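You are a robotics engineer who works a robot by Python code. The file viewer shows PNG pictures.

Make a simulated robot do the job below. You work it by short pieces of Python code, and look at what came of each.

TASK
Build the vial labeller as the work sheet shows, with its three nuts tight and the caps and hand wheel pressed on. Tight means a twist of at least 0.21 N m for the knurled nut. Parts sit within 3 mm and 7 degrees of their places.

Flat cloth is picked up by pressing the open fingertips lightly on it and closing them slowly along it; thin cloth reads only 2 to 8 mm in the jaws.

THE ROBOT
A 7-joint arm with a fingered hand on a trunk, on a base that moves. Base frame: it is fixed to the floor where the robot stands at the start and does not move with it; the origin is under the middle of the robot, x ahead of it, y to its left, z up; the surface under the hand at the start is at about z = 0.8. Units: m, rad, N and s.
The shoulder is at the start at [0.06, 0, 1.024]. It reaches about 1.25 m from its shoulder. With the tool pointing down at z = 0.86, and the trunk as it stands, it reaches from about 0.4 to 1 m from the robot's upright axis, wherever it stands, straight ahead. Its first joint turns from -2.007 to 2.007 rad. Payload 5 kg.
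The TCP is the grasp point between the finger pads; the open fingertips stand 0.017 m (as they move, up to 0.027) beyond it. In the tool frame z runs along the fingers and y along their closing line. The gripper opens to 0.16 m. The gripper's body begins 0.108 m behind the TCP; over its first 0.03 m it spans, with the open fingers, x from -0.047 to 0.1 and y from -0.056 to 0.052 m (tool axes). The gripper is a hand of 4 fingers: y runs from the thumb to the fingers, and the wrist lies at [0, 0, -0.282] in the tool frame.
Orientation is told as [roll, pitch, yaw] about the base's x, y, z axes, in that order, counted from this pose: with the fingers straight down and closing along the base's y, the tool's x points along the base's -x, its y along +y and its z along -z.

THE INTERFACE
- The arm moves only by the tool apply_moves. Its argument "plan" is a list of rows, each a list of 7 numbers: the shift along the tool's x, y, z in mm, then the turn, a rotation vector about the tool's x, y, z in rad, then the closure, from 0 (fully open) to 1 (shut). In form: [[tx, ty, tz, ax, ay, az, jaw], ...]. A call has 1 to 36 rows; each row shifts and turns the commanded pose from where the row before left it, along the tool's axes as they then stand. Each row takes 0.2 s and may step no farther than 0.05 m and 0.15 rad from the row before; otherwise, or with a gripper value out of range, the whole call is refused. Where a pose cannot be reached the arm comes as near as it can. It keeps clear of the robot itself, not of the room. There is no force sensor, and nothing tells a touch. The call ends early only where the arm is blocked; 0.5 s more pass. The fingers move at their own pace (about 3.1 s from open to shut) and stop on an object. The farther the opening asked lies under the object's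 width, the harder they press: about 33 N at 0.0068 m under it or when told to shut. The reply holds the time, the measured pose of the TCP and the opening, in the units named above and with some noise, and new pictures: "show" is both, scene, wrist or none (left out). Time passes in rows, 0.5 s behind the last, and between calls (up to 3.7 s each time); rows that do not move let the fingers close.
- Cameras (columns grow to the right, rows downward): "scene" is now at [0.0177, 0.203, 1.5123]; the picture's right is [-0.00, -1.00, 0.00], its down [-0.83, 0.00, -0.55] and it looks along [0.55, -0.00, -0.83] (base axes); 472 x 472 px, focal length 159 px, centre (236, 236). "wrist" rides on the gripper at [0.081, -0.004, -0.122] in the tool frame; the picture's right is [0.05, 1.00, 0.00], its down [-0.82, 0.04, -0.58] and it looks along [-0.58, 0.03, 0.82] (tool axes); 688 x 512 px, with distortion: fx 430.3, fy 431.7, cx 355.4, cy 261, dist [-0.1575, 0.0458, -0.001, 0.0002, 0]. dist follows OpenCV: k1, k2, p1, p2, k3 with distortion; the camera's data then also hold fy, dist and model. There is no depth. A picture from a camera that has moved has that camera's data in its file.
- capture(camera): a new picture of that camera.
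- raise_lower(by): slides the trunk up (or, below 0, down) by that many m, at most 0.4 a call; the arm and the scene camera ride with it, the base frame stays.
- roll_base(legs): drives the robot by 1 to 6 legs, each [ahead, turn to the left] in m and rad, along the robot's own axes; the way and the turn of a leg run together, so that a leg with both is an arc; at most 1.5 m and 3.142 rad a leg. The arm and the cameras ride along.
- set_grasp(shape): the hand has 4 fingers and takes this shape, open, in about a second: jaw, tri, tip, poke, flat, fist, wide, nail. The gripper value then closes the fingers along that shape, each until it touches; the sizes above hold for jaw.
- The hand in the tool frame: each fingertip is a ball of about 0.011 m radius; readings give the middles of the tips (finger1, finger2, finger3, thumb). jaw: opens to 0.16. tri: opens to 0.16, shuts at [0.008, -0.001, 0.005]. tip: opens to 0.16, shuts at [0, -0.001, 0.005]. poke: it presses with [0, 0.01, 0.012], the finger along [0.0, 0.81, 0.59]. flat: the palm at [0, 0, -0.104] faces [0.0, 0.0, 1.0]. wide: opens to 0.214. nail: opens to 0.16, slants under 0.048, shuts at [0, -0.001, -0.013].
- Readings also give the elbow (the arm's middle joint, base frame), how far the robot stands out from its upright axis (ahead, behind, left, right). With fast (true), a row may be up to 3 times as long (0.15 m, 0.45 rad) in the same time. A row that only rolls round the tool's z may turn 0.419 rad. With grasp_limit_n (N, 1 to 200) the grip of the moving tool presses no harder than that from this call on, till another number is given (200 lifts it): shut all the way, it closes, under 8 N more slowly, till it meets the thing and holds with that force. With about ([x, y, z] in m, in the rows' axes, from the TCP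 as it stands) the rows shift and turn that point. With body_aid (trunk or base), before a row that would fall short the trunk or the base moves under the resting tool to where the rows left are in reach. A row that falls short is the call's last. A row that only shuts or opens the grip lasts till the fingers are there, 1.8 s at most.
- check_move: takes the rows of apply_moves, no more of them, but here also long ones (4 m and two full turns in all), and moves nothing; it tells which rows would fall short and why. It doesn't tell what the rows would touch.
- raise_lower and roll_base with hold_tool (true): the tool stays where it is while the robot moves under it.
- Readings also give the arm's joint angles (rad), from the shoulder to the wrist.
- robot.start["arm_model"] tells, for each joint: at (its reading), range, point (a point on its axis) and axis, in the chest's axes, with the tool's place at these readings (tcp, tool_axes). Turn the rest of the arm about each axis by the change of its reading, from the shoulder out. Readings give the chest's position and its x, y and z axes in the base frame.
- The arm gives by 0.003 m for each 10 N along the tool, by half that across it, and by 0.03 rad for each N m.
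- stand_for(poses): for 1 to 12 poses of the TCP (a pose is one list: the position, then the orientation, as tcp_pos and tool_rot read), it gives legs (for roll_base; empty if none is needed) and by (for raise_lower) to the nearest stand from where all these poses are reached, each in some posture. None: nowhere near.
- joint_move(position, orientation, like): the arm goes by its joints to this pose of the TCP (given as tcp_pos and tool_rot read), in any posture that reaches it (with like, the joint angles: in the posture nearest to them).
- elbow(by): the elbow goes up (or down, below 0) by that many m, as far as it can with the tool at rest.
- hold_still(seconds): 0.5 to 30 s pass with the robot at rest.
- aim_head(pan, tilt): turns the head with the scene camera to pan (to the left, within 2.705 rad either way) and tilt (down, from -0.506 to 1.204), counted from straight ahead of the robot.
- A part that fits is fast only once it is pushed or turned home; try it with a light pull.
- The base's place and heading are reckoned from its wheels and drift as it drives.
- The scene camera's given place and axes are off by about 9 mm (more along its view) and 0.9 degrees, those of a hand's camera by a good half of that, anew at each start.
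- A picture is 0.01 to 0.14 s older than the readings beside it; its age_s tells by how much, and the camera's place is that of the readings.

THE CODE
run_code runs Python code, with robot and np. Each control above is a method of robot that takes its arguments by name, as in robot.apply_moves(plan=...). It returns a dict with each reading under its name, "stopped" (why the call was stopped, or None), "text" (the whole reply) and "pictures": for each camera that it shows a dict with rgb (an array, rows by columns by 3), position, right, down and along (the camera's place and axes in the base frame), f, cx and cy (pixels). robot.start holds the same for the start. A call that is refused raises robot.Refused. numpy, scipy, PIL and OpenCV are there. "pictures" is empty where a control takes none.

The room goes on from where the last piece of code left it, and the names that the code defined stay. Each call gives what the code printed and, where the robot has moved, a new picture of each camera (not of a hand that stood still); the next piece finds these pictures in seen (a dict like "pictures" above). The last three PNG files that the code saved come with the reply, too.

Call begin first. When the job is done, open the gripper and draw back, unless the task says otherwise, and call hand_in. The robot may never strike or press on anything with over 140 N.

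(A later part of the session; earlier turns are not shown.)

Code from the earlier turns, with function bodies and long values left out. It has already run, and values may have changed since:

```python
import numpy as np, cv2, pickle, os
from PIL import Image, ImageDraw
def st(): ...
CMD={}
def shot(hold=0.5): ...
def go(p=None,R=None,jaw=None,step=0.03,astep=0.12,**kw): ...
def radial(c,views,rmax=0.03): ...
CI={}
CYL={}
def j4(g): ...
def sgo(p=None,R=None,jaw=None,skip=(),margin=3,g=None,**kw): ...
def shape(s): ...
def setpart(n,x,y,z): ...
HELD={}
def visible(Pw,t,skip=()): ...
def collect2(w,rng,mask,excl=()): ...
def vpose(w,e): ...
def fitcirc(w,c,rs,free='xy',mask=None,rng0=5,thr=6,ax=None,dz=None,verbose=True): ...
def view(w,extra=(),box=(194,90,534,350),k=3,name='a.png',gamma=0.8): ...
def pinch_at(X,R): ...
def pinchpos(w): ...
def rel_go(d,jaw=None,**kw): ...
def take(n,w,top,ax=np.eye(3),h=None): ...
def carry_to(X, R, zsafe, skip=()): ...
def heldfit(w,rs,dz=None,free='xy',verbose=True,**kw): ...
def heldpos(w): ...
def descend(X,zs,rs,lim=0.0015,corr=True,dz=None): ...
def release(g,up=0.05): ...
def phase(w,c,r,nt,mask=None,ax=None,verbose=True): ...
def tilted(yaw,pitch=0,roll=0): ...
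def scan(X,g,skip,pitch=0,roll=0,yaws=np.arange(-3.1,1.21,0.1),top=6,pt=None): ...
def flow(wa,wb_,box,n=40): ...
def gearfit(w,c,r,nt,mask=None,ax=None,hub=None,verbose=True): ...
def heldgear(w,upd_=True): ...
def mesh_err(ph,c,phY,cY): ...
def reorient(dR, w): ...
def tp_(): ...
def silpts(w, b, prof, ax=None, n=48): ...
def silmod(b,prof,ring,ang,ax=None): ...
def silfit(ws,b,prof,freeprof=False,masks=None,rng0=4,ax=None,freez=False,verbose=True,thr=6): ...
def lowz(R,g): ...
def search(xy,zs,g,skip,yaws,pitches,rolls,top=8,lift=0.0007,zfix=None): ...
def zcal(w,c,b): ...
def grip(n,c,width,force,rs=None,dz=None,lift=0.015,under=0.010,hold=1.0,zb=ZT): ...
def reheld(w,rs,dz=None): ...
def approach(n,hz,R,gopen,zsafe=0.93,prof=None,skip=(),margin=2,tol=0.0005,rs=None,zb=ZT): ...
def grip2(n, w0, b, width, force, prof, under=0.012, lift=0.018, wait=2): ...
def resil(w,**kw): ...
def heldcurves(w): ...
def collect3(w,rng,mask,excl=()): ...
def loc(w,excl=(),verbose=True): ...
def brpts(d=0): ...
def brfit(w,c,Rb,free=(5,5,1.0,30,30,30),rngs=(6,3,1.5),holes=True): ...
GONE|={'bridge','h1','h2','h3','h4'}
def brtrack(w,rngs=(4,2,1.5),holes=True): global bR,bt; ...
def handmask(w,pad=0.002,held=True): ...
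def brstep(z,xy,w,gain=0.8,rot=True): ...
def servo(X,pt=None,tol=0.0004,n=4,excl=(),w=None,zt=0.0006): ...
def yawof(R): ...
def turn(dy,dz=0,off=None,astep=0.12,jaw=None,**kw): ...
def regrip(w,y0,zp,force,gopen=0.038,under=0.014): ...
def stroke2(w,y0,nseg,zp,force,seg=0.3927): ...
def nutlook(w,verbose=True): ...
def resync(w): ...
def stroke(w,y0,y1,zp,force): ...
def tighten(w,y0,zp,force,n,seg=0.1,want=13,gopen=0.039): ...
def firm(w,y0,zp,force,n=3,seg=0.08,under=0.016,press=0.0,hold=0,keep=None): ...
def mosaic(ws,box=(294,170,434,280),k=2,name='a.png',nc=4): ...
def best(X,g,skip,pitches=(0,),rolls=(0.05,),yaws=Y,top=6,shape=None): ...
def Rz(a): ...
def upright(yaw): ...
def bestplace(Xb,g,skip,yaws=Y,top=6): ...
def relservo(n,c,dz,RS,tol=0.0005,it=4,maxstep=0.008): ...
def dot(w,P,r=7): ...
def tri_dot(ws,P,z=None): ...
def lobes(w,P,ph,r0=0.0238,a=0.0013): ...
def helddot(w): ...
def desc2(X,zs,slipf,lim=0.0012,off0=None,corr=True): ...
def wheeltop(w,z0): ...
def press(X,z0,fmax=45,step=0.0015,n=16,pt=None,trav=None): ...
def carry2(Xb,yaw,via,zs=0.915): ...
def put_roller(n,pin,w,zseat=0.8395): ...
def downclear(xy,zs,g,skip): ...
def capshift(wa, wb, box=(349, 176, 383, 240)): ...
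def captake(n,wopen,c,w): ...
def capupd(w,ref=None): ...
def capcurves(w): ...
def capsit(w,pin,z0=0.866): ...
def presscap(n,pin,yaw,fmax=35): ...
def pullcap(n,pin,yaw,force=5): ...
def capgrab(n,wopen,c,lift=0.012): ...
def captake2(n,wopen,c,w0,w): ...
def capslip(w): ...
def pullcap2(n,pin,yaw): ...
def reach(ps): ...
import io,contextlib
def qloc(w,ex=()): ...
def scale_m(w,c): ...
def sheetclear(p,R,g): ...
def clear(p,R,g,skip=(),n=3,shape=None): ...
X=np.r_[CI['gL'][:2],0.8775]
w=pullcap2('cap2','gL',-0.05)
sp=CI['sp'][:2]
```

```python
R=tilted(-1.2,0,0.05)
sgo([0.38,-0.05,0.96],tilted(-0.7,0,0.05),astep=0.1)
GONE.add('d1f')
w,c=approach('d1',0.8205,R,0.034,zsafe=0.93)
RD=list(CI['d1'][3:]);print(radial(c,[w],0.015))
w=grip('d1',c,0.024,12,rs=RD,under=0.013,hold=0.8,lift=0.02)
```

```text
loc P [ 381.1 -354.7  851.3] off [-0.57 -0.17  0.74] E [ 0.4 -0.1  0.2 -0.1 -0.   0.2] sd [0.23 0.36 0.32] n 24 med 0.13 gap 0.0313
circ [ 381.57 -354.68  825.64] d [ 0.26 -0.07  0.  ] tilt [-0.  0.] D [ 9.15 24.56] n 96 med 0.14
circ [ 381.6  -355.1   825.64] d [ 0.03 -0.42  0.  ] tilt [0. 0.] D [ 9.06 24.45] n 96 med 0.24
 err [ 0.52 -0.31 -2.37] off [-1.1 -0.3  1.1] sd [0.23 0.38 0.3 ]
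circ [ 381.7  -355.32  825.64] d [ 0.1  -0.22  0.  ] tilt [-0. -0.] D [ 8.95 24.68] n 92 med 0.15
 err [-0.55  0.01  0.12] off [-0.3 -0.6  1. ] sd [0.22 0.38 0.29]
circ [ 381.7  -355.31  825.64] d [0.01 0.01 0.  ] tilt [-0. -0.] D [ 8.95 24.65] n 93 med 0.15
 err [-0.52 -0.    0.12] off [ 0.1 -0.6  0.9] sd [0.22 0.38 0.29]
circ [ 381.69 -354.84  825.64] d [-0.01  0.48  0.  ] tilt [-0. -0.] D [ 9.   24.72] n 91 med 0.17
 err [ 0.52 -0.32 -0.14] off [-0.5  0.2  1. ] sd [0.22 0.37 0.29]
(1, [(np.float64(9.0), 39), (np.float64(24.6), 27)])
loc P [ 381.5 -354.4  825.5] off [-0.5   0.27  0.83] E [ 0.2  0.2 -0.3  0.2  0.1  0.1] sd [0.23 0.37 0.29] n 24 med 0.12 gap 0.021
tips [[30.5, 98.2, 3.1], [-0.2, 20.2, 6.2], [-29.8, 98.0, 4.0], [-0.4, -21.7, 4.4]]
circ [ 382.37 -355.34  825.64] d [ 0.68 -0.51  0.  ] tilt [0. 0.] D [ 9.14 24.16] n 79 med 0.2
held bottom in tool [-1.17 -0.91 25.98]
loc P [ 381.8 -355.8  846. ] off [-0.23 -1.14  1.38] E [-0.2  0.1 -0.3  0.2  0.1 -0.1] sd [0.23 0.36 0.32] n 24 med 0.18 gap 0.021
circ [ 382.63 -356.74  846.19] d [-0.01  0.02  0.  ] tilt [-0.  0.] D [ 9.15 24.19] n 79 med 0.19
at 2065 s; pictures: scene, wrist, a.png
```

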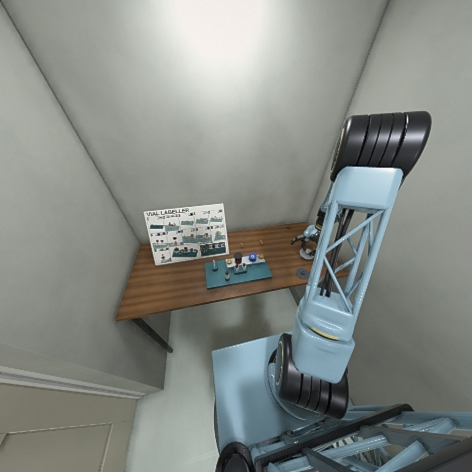

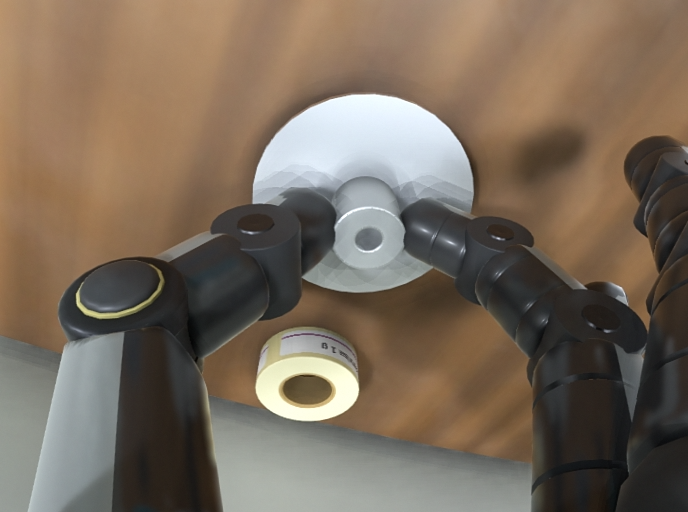

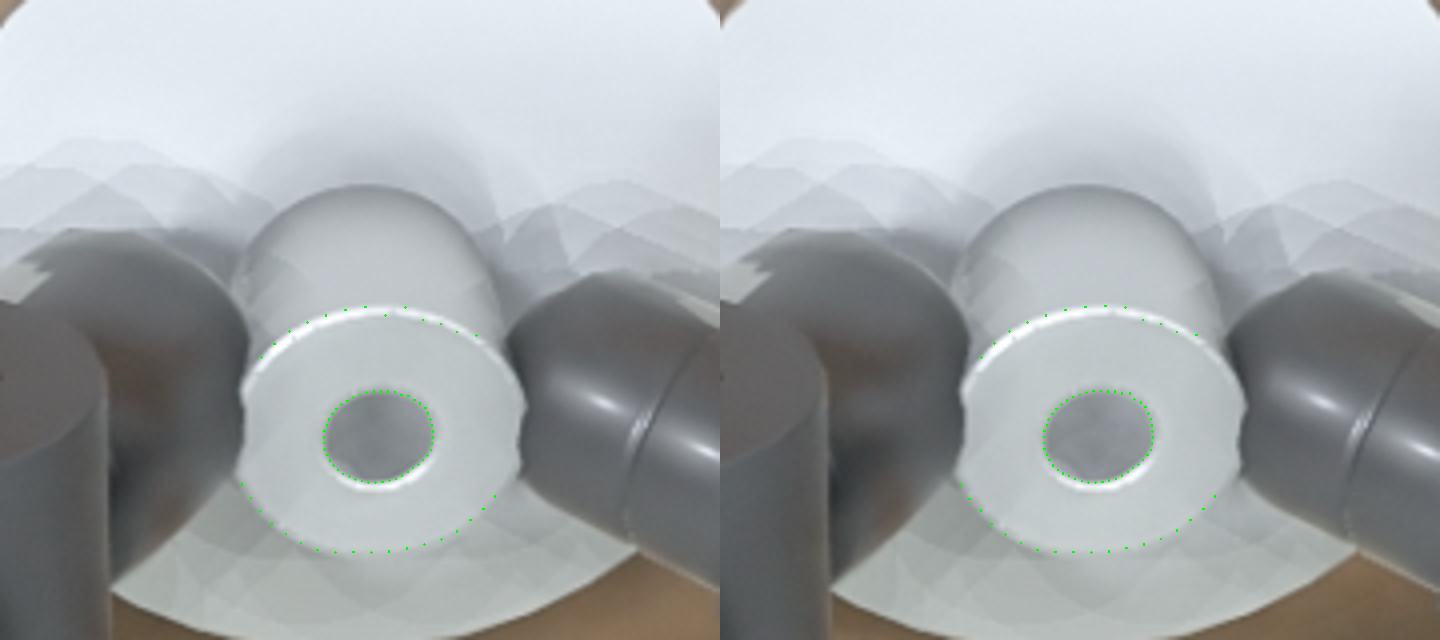

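```python
b=heldpos(w);pf=[(0.042,0),(0.042,0.003)]
bs=silfit([w],b,pf)[0];print(((bs-b)*1000).round(2))
resync(w)
carry2([*CI['sp'][:2],0.925],0.3,[0.37,-0.05],zs=0.925)
w=loc(shot());print(w['roff'],w['q']);heldfit(w,RD);b=heldpos(w);bs=silfit([w],b,pf)[0];print(((bs-b)*1000).round(2));view(w)
```

```text
sil [ 382.76 -357.26  820.05] d [ 0.11 -0.52  0.  ]  n 34 med 0.46
[ 0.11 -0.52  0.  ]
loc P [385.  185.8 950.3] off [-0.32  0.72 -0.65] E [ 0.4  0.2 -0.5 -0.1 -0.2  0.7] sd [0.21 0.16 0.37] n 82 med 0.34 gap 0.0208
[ 0.0031 -0.0026  0.0043] [-0.061  0.232  0.3    2.063 -0.017  0.848 -1.504]
circ [386.29 186.72 950.5 ] d [0.24 0.16 0.  ] tilt [ 0. -0.] D [ 9.06 24.48] n 79 med 0.18
sil [386.37 186.66 924.36] d [0.26 0.01 0.  ]  n 33 med 0.33
[0.26 0.01 0.  ]
at 2074 s; pictures: scene, wrist, a.png
```

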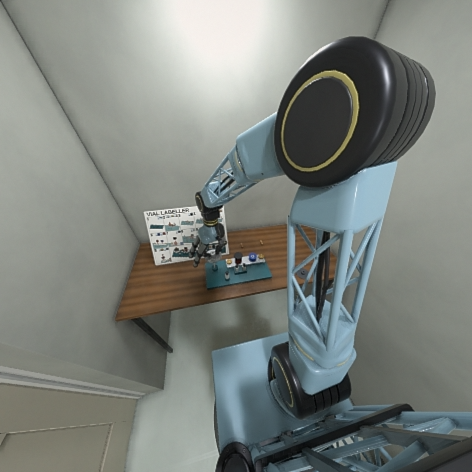

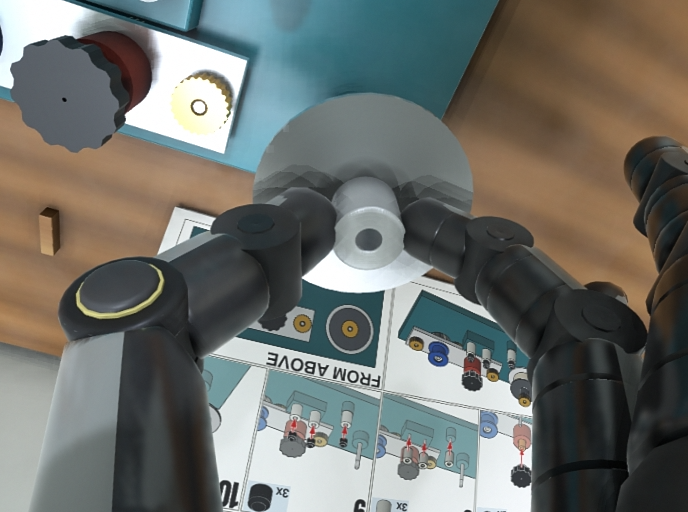

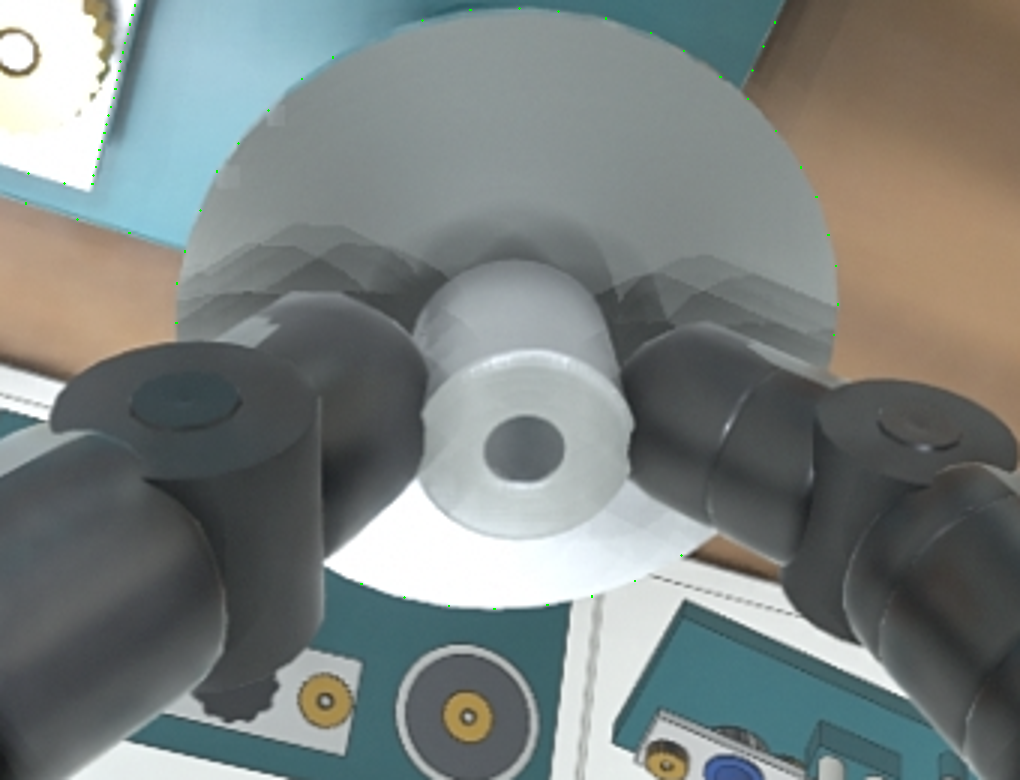

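```python
reheld(w,RD);GONE.add('sp');GONE.add('bossS')
X=np.r_[CI['sp'][:2],0.897]
rel_go(X-heldpos(w),step=0.008)
w=servo(X,HELD['t'],n=3)
w=descend(X,[0.8935,0.891,0.887,0.880,0.870,0.860,0.850,0.843,0.840],RD);view(w)
```

```text
circ [386.29 186.72 950.5 ] d [0.24 0.16 0.  ] tilt [ 0. -0.] D [ 9.06 24.48] n 79 med 0.18
 servo err [ 0.52 -0.32  0.11]
 servo err [-0.76 -0.17  0.68]
 servo err [-0.74 -0.17  0.62]
 servo err [0.37 0.56 0.01]
 z 893.5 bottom [  0.3   -0.17 893.61] lag 0.11 slip [-0.01  0.    0.  ] gap 0.0208
 z 891.0 bottom [  0.72   0.38 890.7 ] lag -0.19 slip [-0. -0. -0.] gap 0.0208
 z 887.0 bottom [ -0.43   0.13 887.12] lag -0.06 slip [ 0.25 -0.8  -0.04] gap 0.0203
 z 880.0 bottom [ -0.41   0.34 881.3 ] lag 1.24 slip [ 0.22 -0.88 -0.05] gap 0.0202
RESISTANCE
at 2084 s; pictures: scene, wrist, a.png
```

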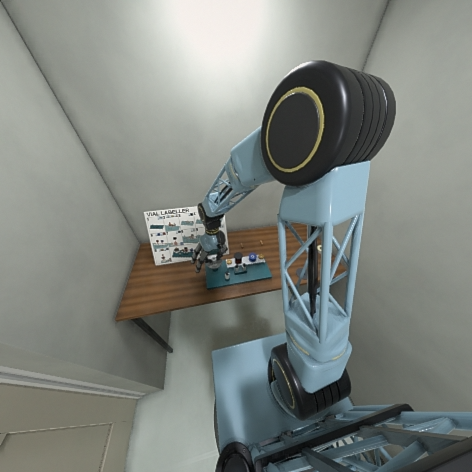

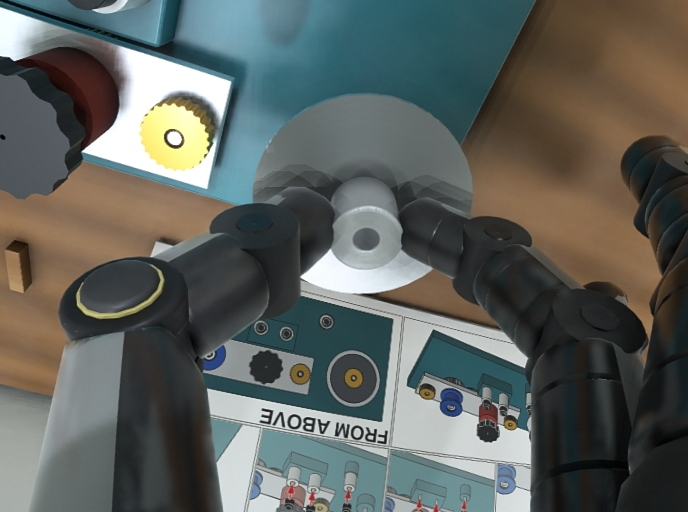

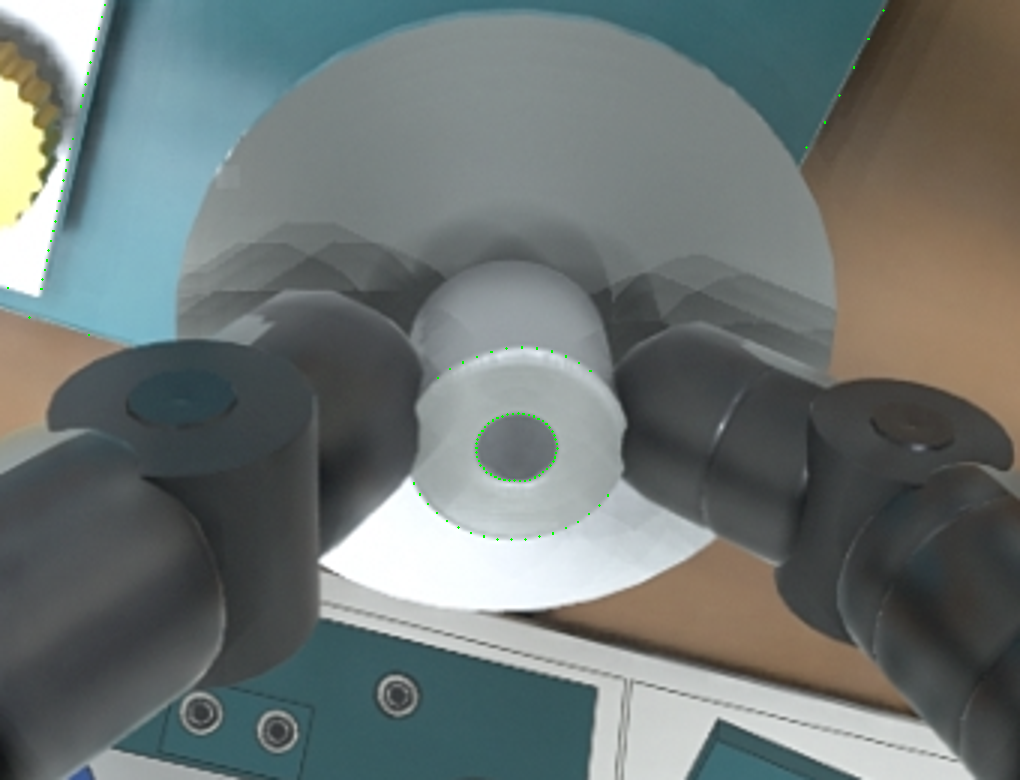

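```python
c,_=heldfit(w,RD);bs=silfit([w],heldpos(w),pf)[0];print('top-axis',((c-X)[:2]*1000).round(2),'bottom-axis',((bs-X)[:2]*1000).round(2))
HELD['t']=HELD['t']+np.array([0.0001,-0.0005,0])
w=descend(X,[0.877,0.872,0.866,0.858,0.850,0.844,0.840],RD);view(w)
```

```text
circ [385.98 185.18 907.44] d [ 0.05 -0.91  0.  ] tilt [ 0. -0.] D [ 9.05 24.43] n 78 med 0.16
sil [386.18 185.87 881.3 ] d [ 0.23 -0.32  0.  ]  n 32 med 0.37
top-axis [-0.38 -0.66] bottom-axis [-0.18  0.03]
 z 877.0 bottom [  0.36  -0.71 876.05] lag -0.95 slip [0.2  0.23 0.01] gap 0.0192
 z 872.0 bottom [  0.64  -0.41 871.97] lag -0.98 slip [0.16 0.23 0.01] gap 0.0192
 z 866.0 bottom [ -0.01   0.39 865.75] lag -1.23 slip [0.02 0.22 0.01] gap 0.0192
 z 858.0 bottom [  0.26  -0.16 858.16] lag -1.07 slip [0.19 0.18 0.01] gap 0.0192
 z 850.0 bottom [ -0.25   0.   851.  ] lag -0.07 slip [0.35 0.21 0.01] gap 0.0192
 z 844.0 bottom [  0.56   0.35 843.06] lag -1.01 slip [0.23 0.21 0.01] gap 0.0192
 z 840.0 bottom [ -0.29   0.11 840.36] lag -0.65 slip [-0.02  0.2   0.01] gap 0.0192
at 2095 s; pictures: scene, wrist, a.png
```

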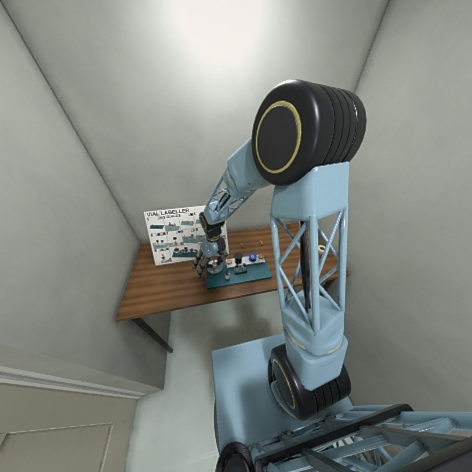

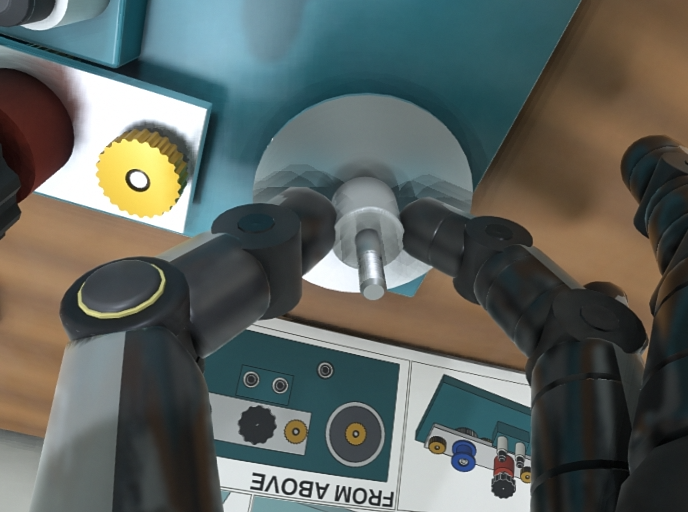

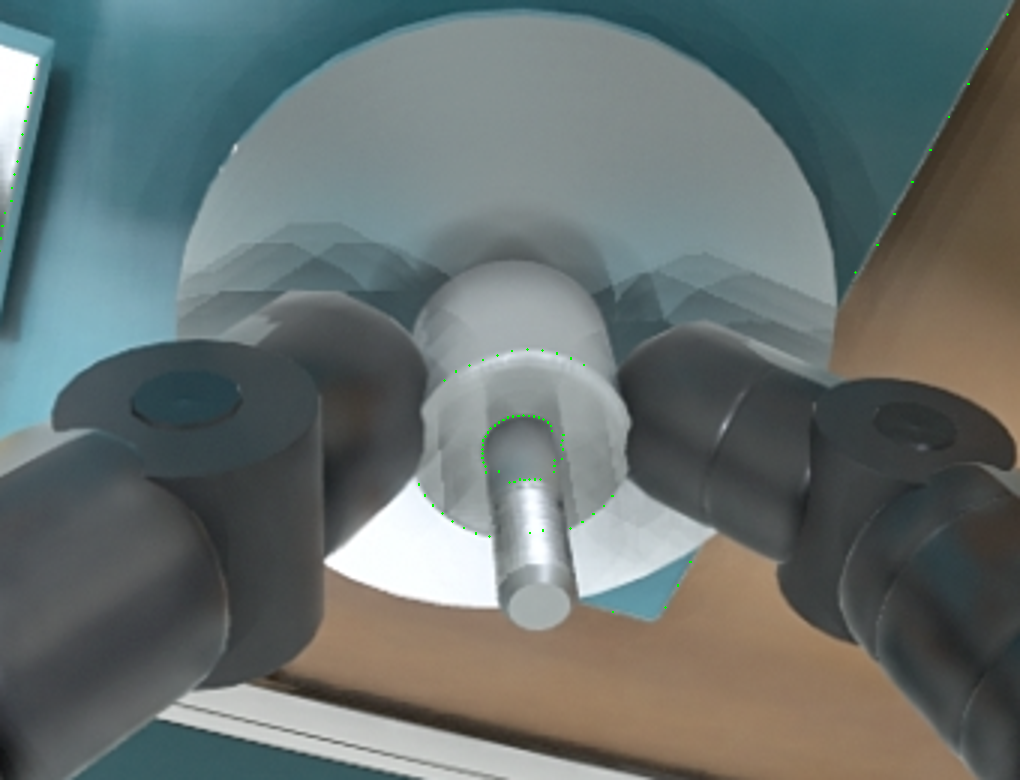

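```python
w=descend(X,[0.838,0.8365,0.835,0.8335],None,lim=0.0012)
zd1=heldpos(w)[2]
w=release(0.034,0.07);w=loc(shot());resync(w)
GONE.discard('sp')
bs=silfit([w],np.r_[X[:2],zd1],pf)[0];bz=zcal(w,bs,np.r_[X[:2],0]);print('disc bottom',zd1,bz)
view(w)
```

```text
z 838.0 bottom [ -0.45   0.56 839.28] lag 1.28 gap 0.0192
RESISTANCE
tips [[30.0, 125.0, -15.0], [0.0, 29.0, 7.0], [-30.0, 125.0, -15.0], [0.0, -29.0, 4.0]] 0.0335
loc P [384.7 184.7 934.9] off [0.57 0.43 0.11] E [ 0.3 -0.6 -0.3 -0.5 -0.1  0.8] sd [0.2  0.14 0.32] n 99 med 0.39 gap 0.0335
sil [386.08 186.6  839.28] d [-0.28  0.75 -0.  ]  n 33 med 0.34
disc bottom 0.839278819845253 [0.386  0.1865 0.8396]
at 2102 s; pictures: scene, wrist, a.png
```

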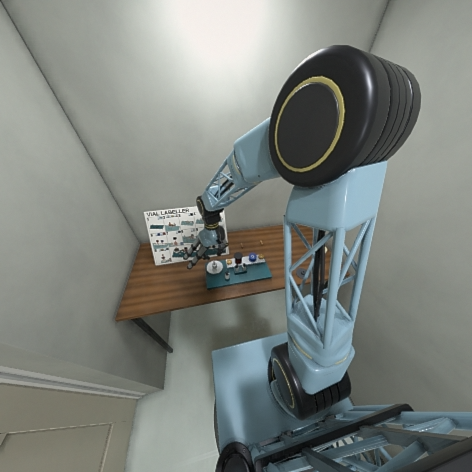

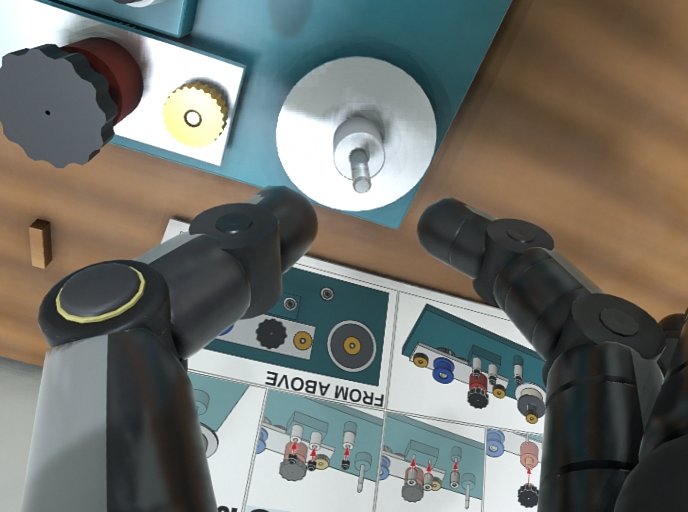

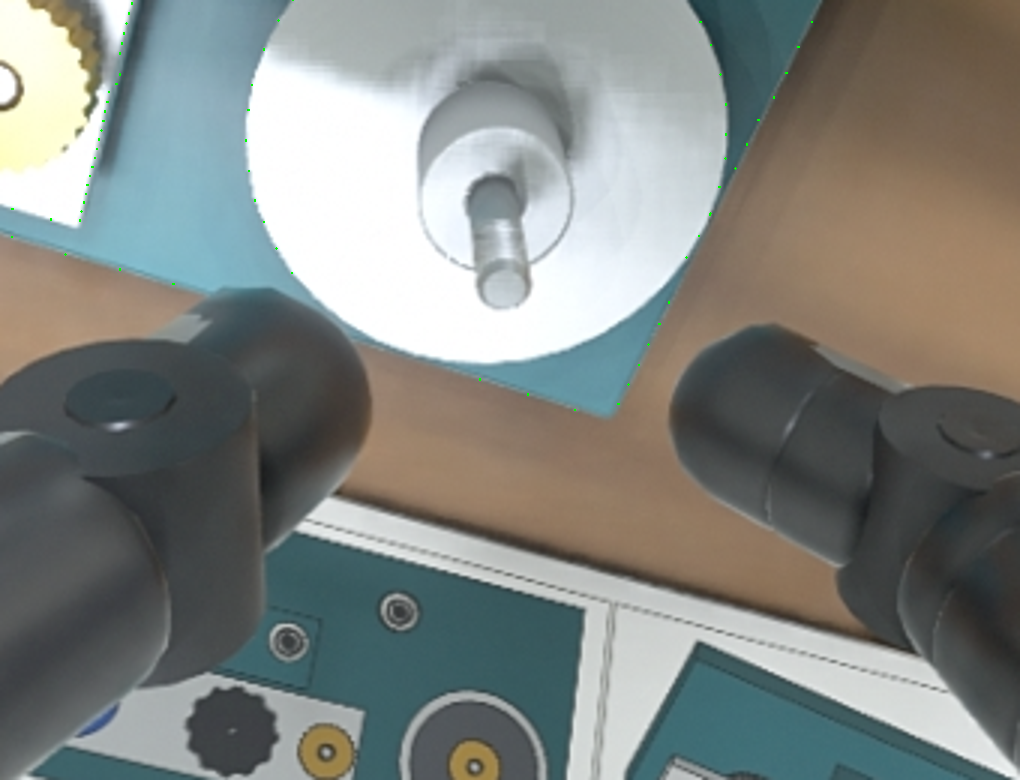

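```python
setpart('d1',X[0],X[1],0.8395)
R=tilted(0.0,-0.45,0)
go(jaw=j4(0.12))
sgo([0.43,0.22,0.975],R,astep=0.1,g=0.12)
w=shot(0.5)
im=Image.fromarray(w['rgb']).rotate(180).resize((1376,1024),Image.LANCZOS);im.save('a.png')
```

```text
at 2107 s; pictures: scene, wrist, a.png
```

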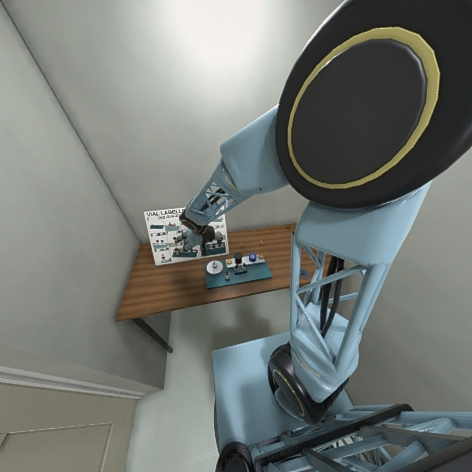

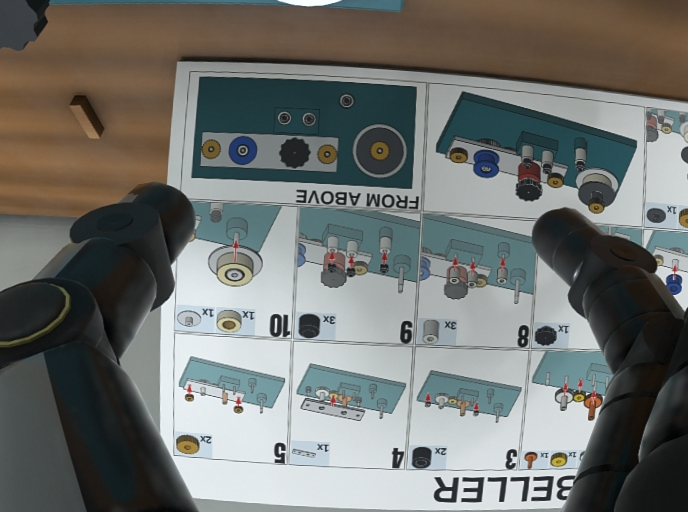

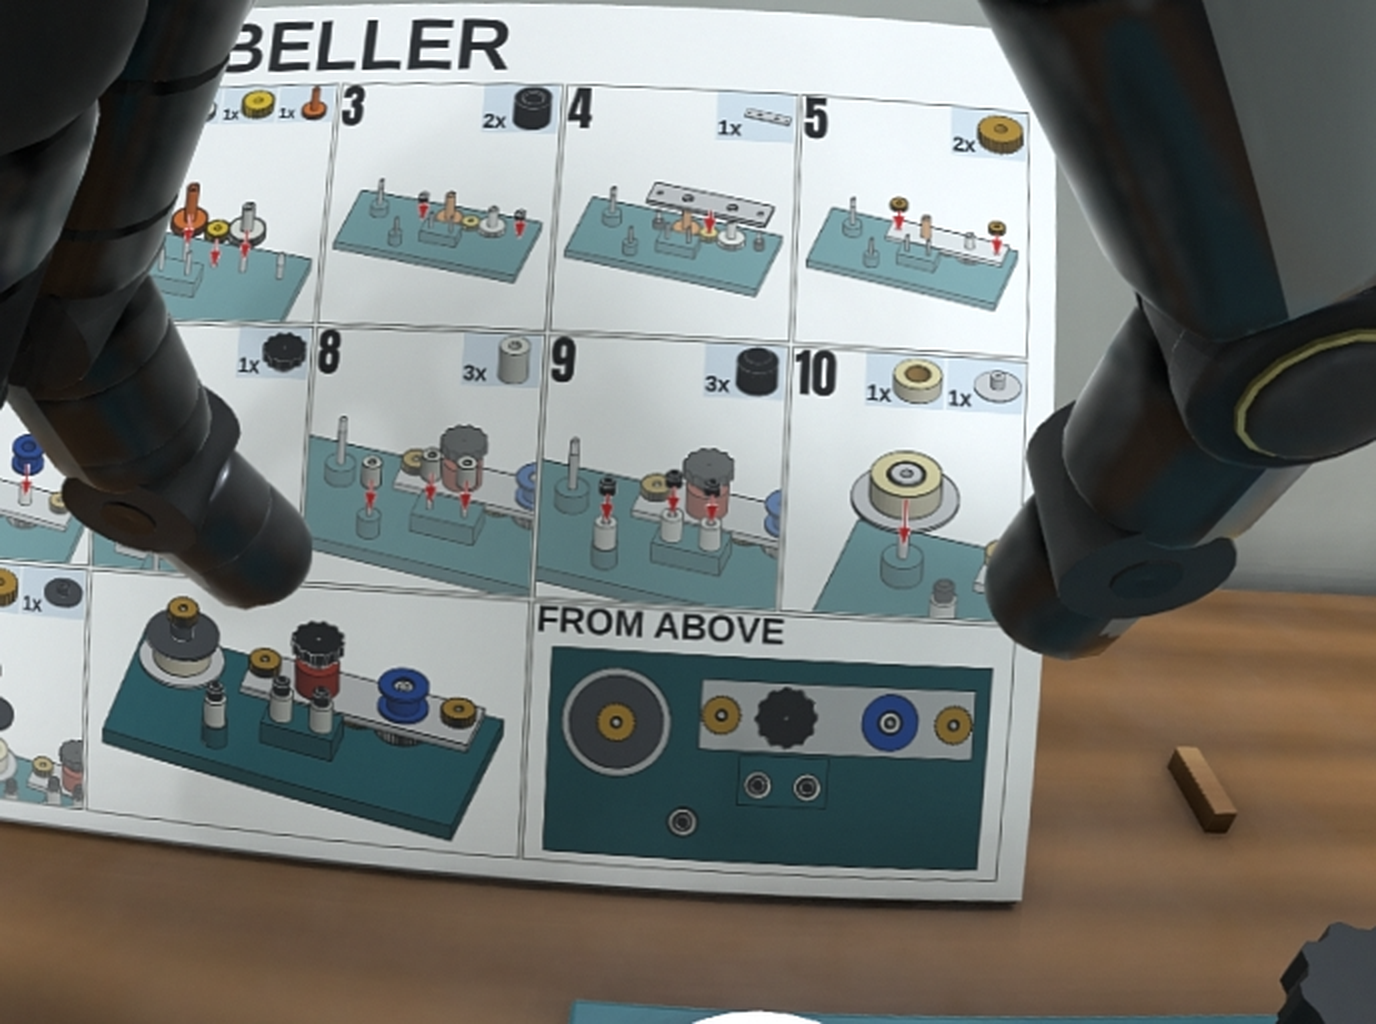

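```python
go(jaw=j4(0.066))
sgo([0.40,0.10,0.97],tilted(-0.3,-0.1,0.05),astep=0.1)
sgo([0.40,-0.15,0.96],tilted(-1.2,-0.1,0.05),astep=0.1)
R=tilted(-1.45,-0.1,0.04);print(clear(pinch_at([*CI['roll'][:2],0.8168],R),R,0.066,('roll','table'),3))
w=qloc(shot());resync(w)
with contextlib.redirect_stdout(io.StringIO()) as f_: w,c=approach('roll',0.8168,R,0.066,zsafe=0.92)
print('\n'.join(l for l in f_.getvalue().split('\n') if 'landmarks' not in l))
print(radial(c,[w],0.03));view(w)
```

```text
[(33.9, 'wallR', 'palm'), (110.8, 'nut1', 'spare'), (156.6, 'd2', 'cam')]
loc P [ 404.6 -472.8  844.3] off [ 2.   -1.71 -2.24] E [0. 0. 0. 0. 0. 0.] sd [0.5 0.5 0.5] n 1 med 0.0 gap 0.0669
circ [ 402.49 -472.04  821.23] d [ 0.23 -0.44 -0.  ] tilt [0. 0.] D [56.08] n 48 med 0.08
circ [ 401.9  -471.25  821.23] d [-0.6   0.79 -0.  ] tilt [-0. -0.] D [56.05] n 48 med 0.1
 err [ 0.22  0.11 -2.61] off [ 1.2 -1.  -1.6] sd [0.5 0.5 0.5]
circ [ 402.99 -471.5   821.23] d [ 1.1  -0.25 -0.  ] tilt [-0. -0.] D [56.07] n 48 med 0.15
 err [ 0.15  0.31 -0.  ] off [ 2.2 -1.6 -1.6] sd [0.5 0.5 0.5]

(1, [(np.float64(26.0), 9), (np.float64(27.0), 25), (np.float64(27.8), 8), (np.float64(28.8), 13), (np.float64(31.0), 45), (np.float64(56.0), 58)])
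at 2120 s; pictures: scene, wrist, a.png
```

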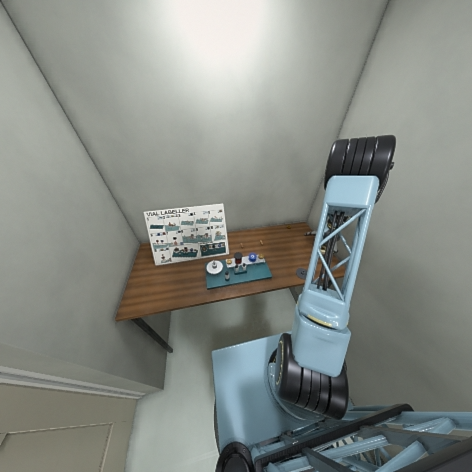

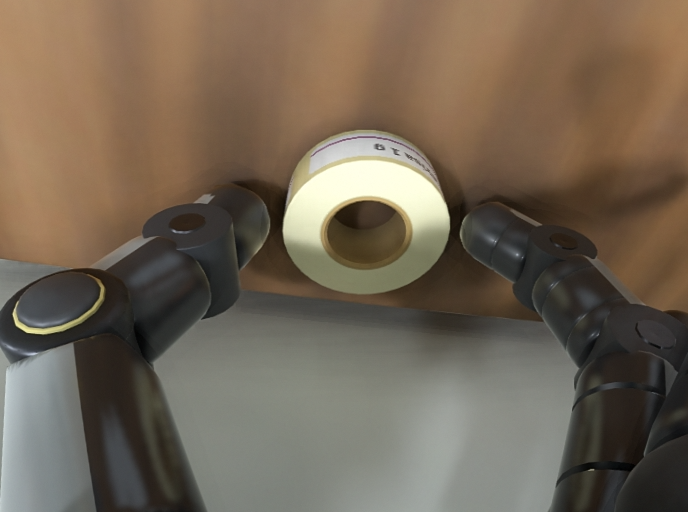

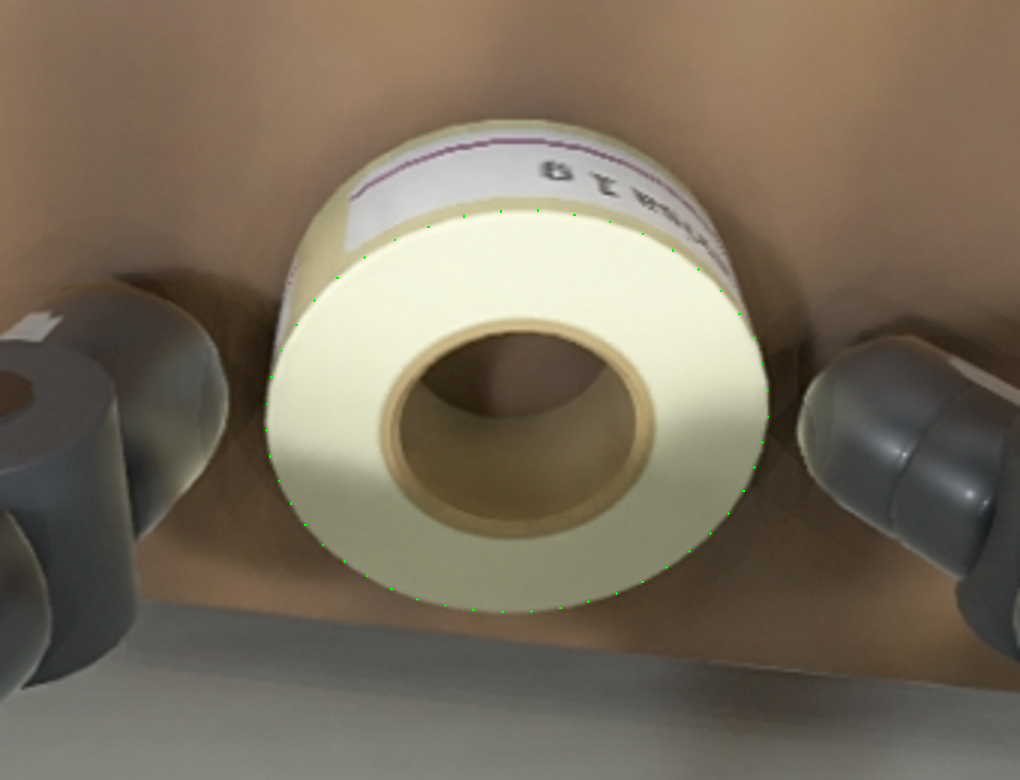

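```python
RR=[0.0155,0.028]
def quiet(f,*a,**k):
    with contextlib.redirect_stdout(io.StringIO()) as f_:
        try: r=f(*a,**k)
        finally: txt=f_.getvalue()
    print('\n'.join(l for l in txt.split('\n') if 'landmarks' not in l and l));return r
w=quiet(grip,'roll',c,0.056,10,rs=RR,under=0.013,hold=0.8,lift=0.02)
assert w['gap']>0.045
resync(w)
sgo(CMD['p']+[0,0.03,0.06],step=0.02,skip=('table',))
sgo(CMD['p']+[-0.01,0.12,0.045],step=0.025)
carry2([*CI['sp'][:2],0.915],0.4,[0.37,-0.02],zs=0.925)
w=loc(shot());print(w['roff'],w['q']);reheld(w,RR);view(w,name='b.png')
downclear(CI['sp'],(0.87,0.8425),0.064,('sp',))
```

```text
loc P [ 403.2 -471.3  821.6] off [ 2.2  -1.6  -1.78] E [0. 0. 0. 0. 0. 0.] sd [0.5 0.5 0.5] n 1 med 0.0 gap 0.0503
tips [[30.4, 94.3, 5.0], [-0.1, 35.1, 6.3], [-30.6, 104.4, 0.5], [0.5, -38.9, 4.6]]
circ [ 402.7  -471.64  821.23] d [-0.29 -0.13  0.  ] tilt [-0. -0.] D [31.14 56.06] n 84 med 0.12
held bottom in tool [ 1.95 -1.45 22.02]
loc P [ 403.1 -470.8  842.6] off [ 2.08 -1.11 -0.85] E [0. 0. 0. 0. 0. 0.] sd [0.5 0.5 0.5] n 1 med 0.0 gap 0.0502
circ [ 402.58 -471.12  842.16] d [-0.    0.02  0.  ] tilt [-0. -0.] D [31.13 56.08] n 84 med 0.15
loc P [388.7 186.6 937.8] off [2.82 0.36 0.7 ] E [ 0.1 -0.  -0.1 -0.1 -0.1  0.3] sd [0.25 0.14 0.38] n 65 med 0.37 gap 0.0504
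[ 0.0024 -0.0044 -0.0088] [-0.154  0.204  0.194  2.131  0.012  0.707 -1.623]
circ [389.25 186.34 937.43] d [0.06 0.15 0.  ] tilt [0. 0.] D [31.02 56.  ] n 83 med 0.1
0.87 [(25.8, 'd1', 'thumb'), (26.4, 'nut3', 'tnail'), (35.7, 'sL', 'tnail')]
0.8425 [(4.1, 'd1', 'thumb'), (12.2, 'nut3', 'thumb'), (18.3, 'bridge', 'thumb')]
at 2136 s; pictures: scene, wrist, a.png, b.png
```

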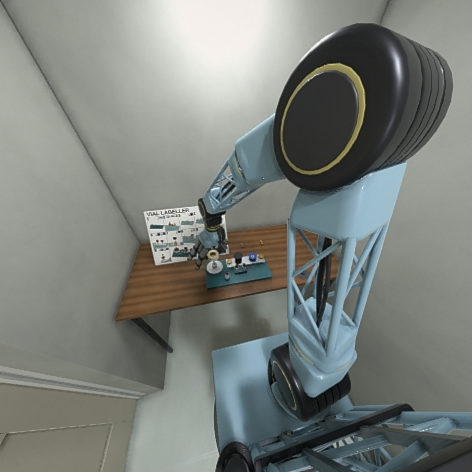

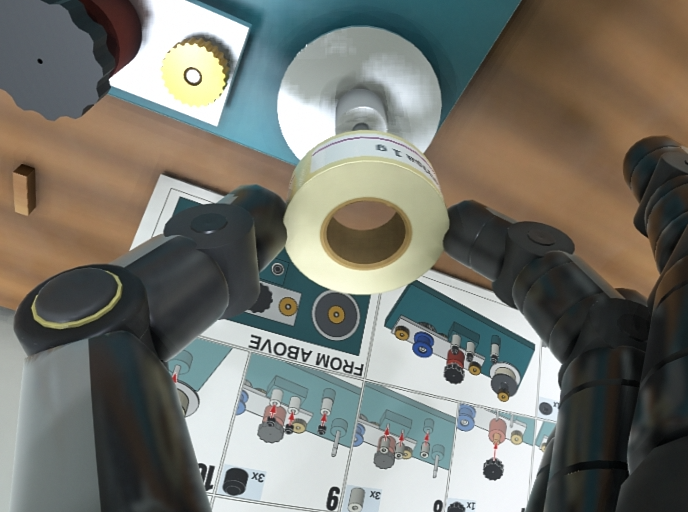

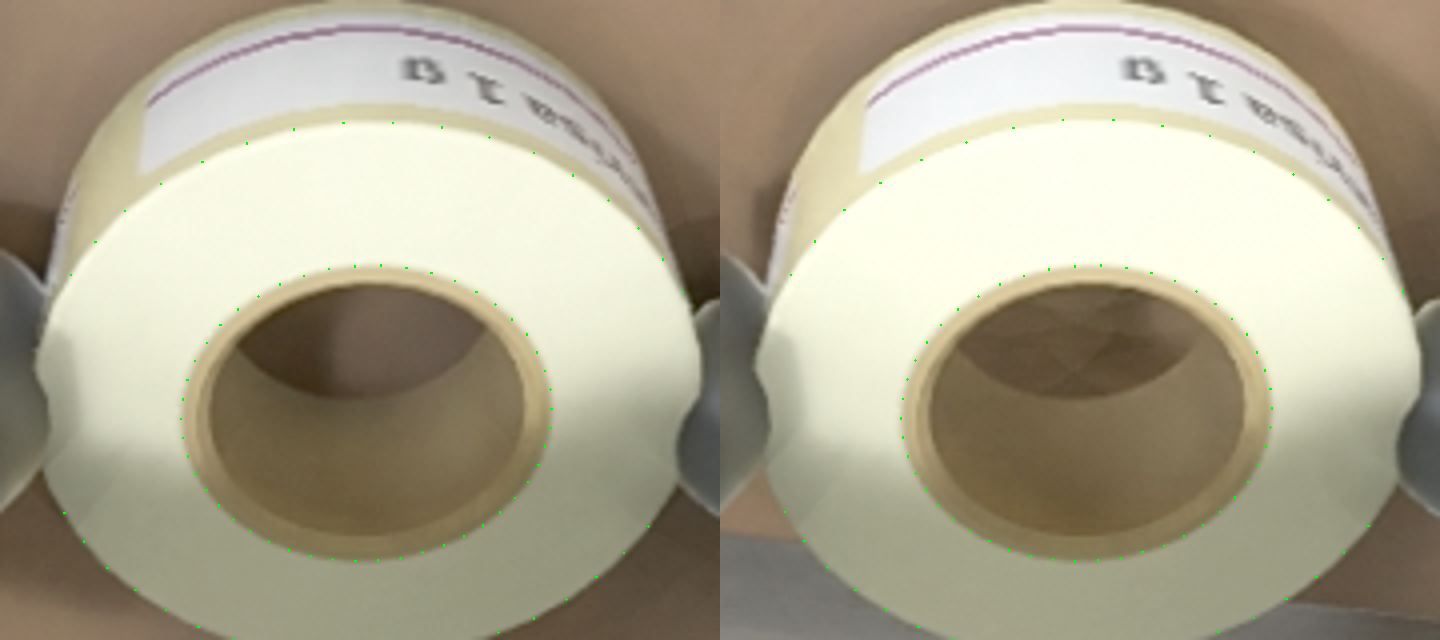

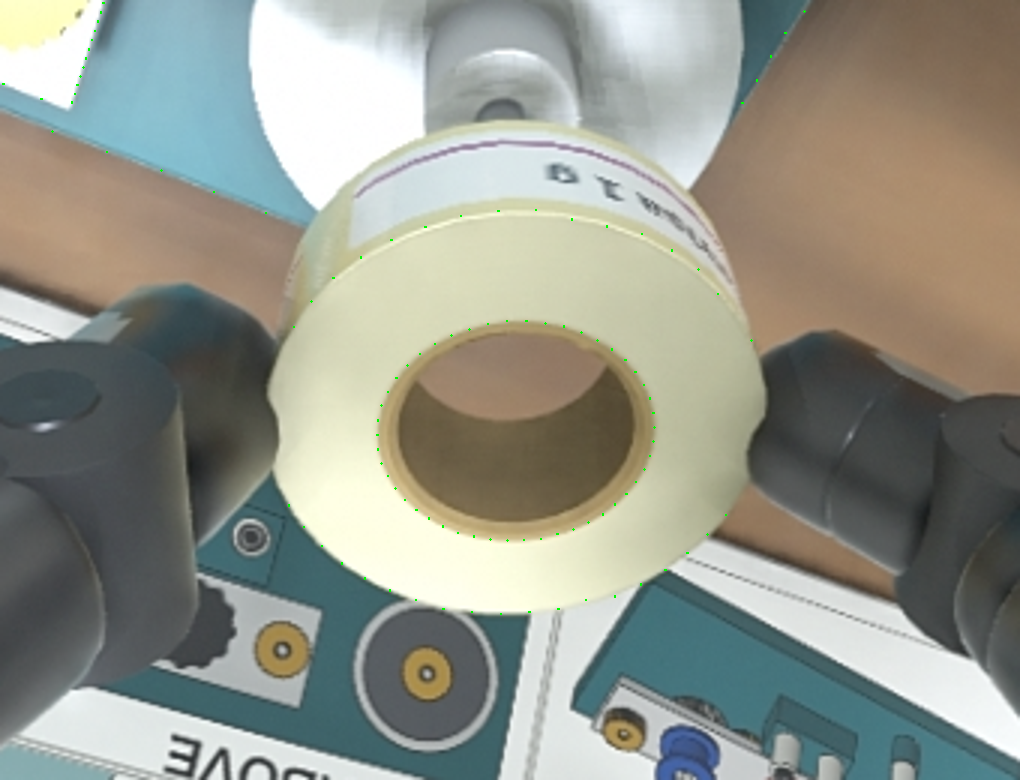

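```python
GONE.add('sp');X=np.r_[CI['sp'][:2],0.900]
rel_go(X-heldpos(w),step=0.008);w=servo(X,HELD['t'],n=1,tol=0.001)
X[2]=0.869;rel_go(X-heldpos(w),step=0.008);w=servo(X,HELD['t'],n=3)
w=descend(X,[0.865,0.862,0.856,0.849,0.8445],RR);view(w,name='b.png')
assert heldpos(w)[2]<0.846
w=descend(X,[0.8422],None)
w=release(0.064,0.075);w=loc(shot());resync(w);setpart('roll',X[0],X[1],0.8425);GONE.discard('sp')
c,_=fitcirc(w,np.r_[X[:2],0.8643],RR,free='xyz');view(w)
```

```text
servo err [-0.46 -0.02  0.63]
 servo err [ 0.24 -0.34  0.59]
 servo err [-0.36  0.61 -1.25]
 servo err [-0.21 -0.62 -0.41]
 servo err [-0.18  0.15  0.13]
 z 865.0 bottom [  0.38  -0.96 864.95] lag -0.05 slip [ 0.01  0.   -0.  ] gap 0.0504
 z 862.0 bottom [ -0.67  -0.51 861.9 ] lag -0.14 slip [ 0.01  0.   -0.  ] gap 0.0503
 z 856.0 bottom [  0.05   0.89 855.35] lag -0.79 slip [ 0.02  0.   -0.  ] gap 0.0503
 z 849.0 bottom [ -0.06  -0.61 849.65] lag -0.15 slip [ 0.01  0.01 -0.  ] gap 0.0503
 z 844.5 bottom [  0.55   0.69 843.28] lag -1.37 slip [-0.  0.  0.] gap 0.0503
 z 842.2 bottom [  0.77   0.97 842.28] lag 0.09 gap 0.0503
tips [[30.0, 125.0, -15.0], [-1.0, 44.0, 6.0], [-30.0, 119.0, -10.0], [0.0, -44.0, 4.0]] 0.0643
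loc P [385.8 186.6 940.3] off [3.55 0.83 0.54] E [-0.1 -0.2 -0.3 -0.3 -0.   0.4] sd [0.23 0.14 0.32] n 78 med 0.27 gap 0.0644
circ [386.47 186.98 861.45] d [ 0.1   1.14 -2.85] tilt [0. 0.] D [30.98 56.  ] n 88 med 0.19
at 2156 s; pictures: scene, wrist, b.png, a.png
```

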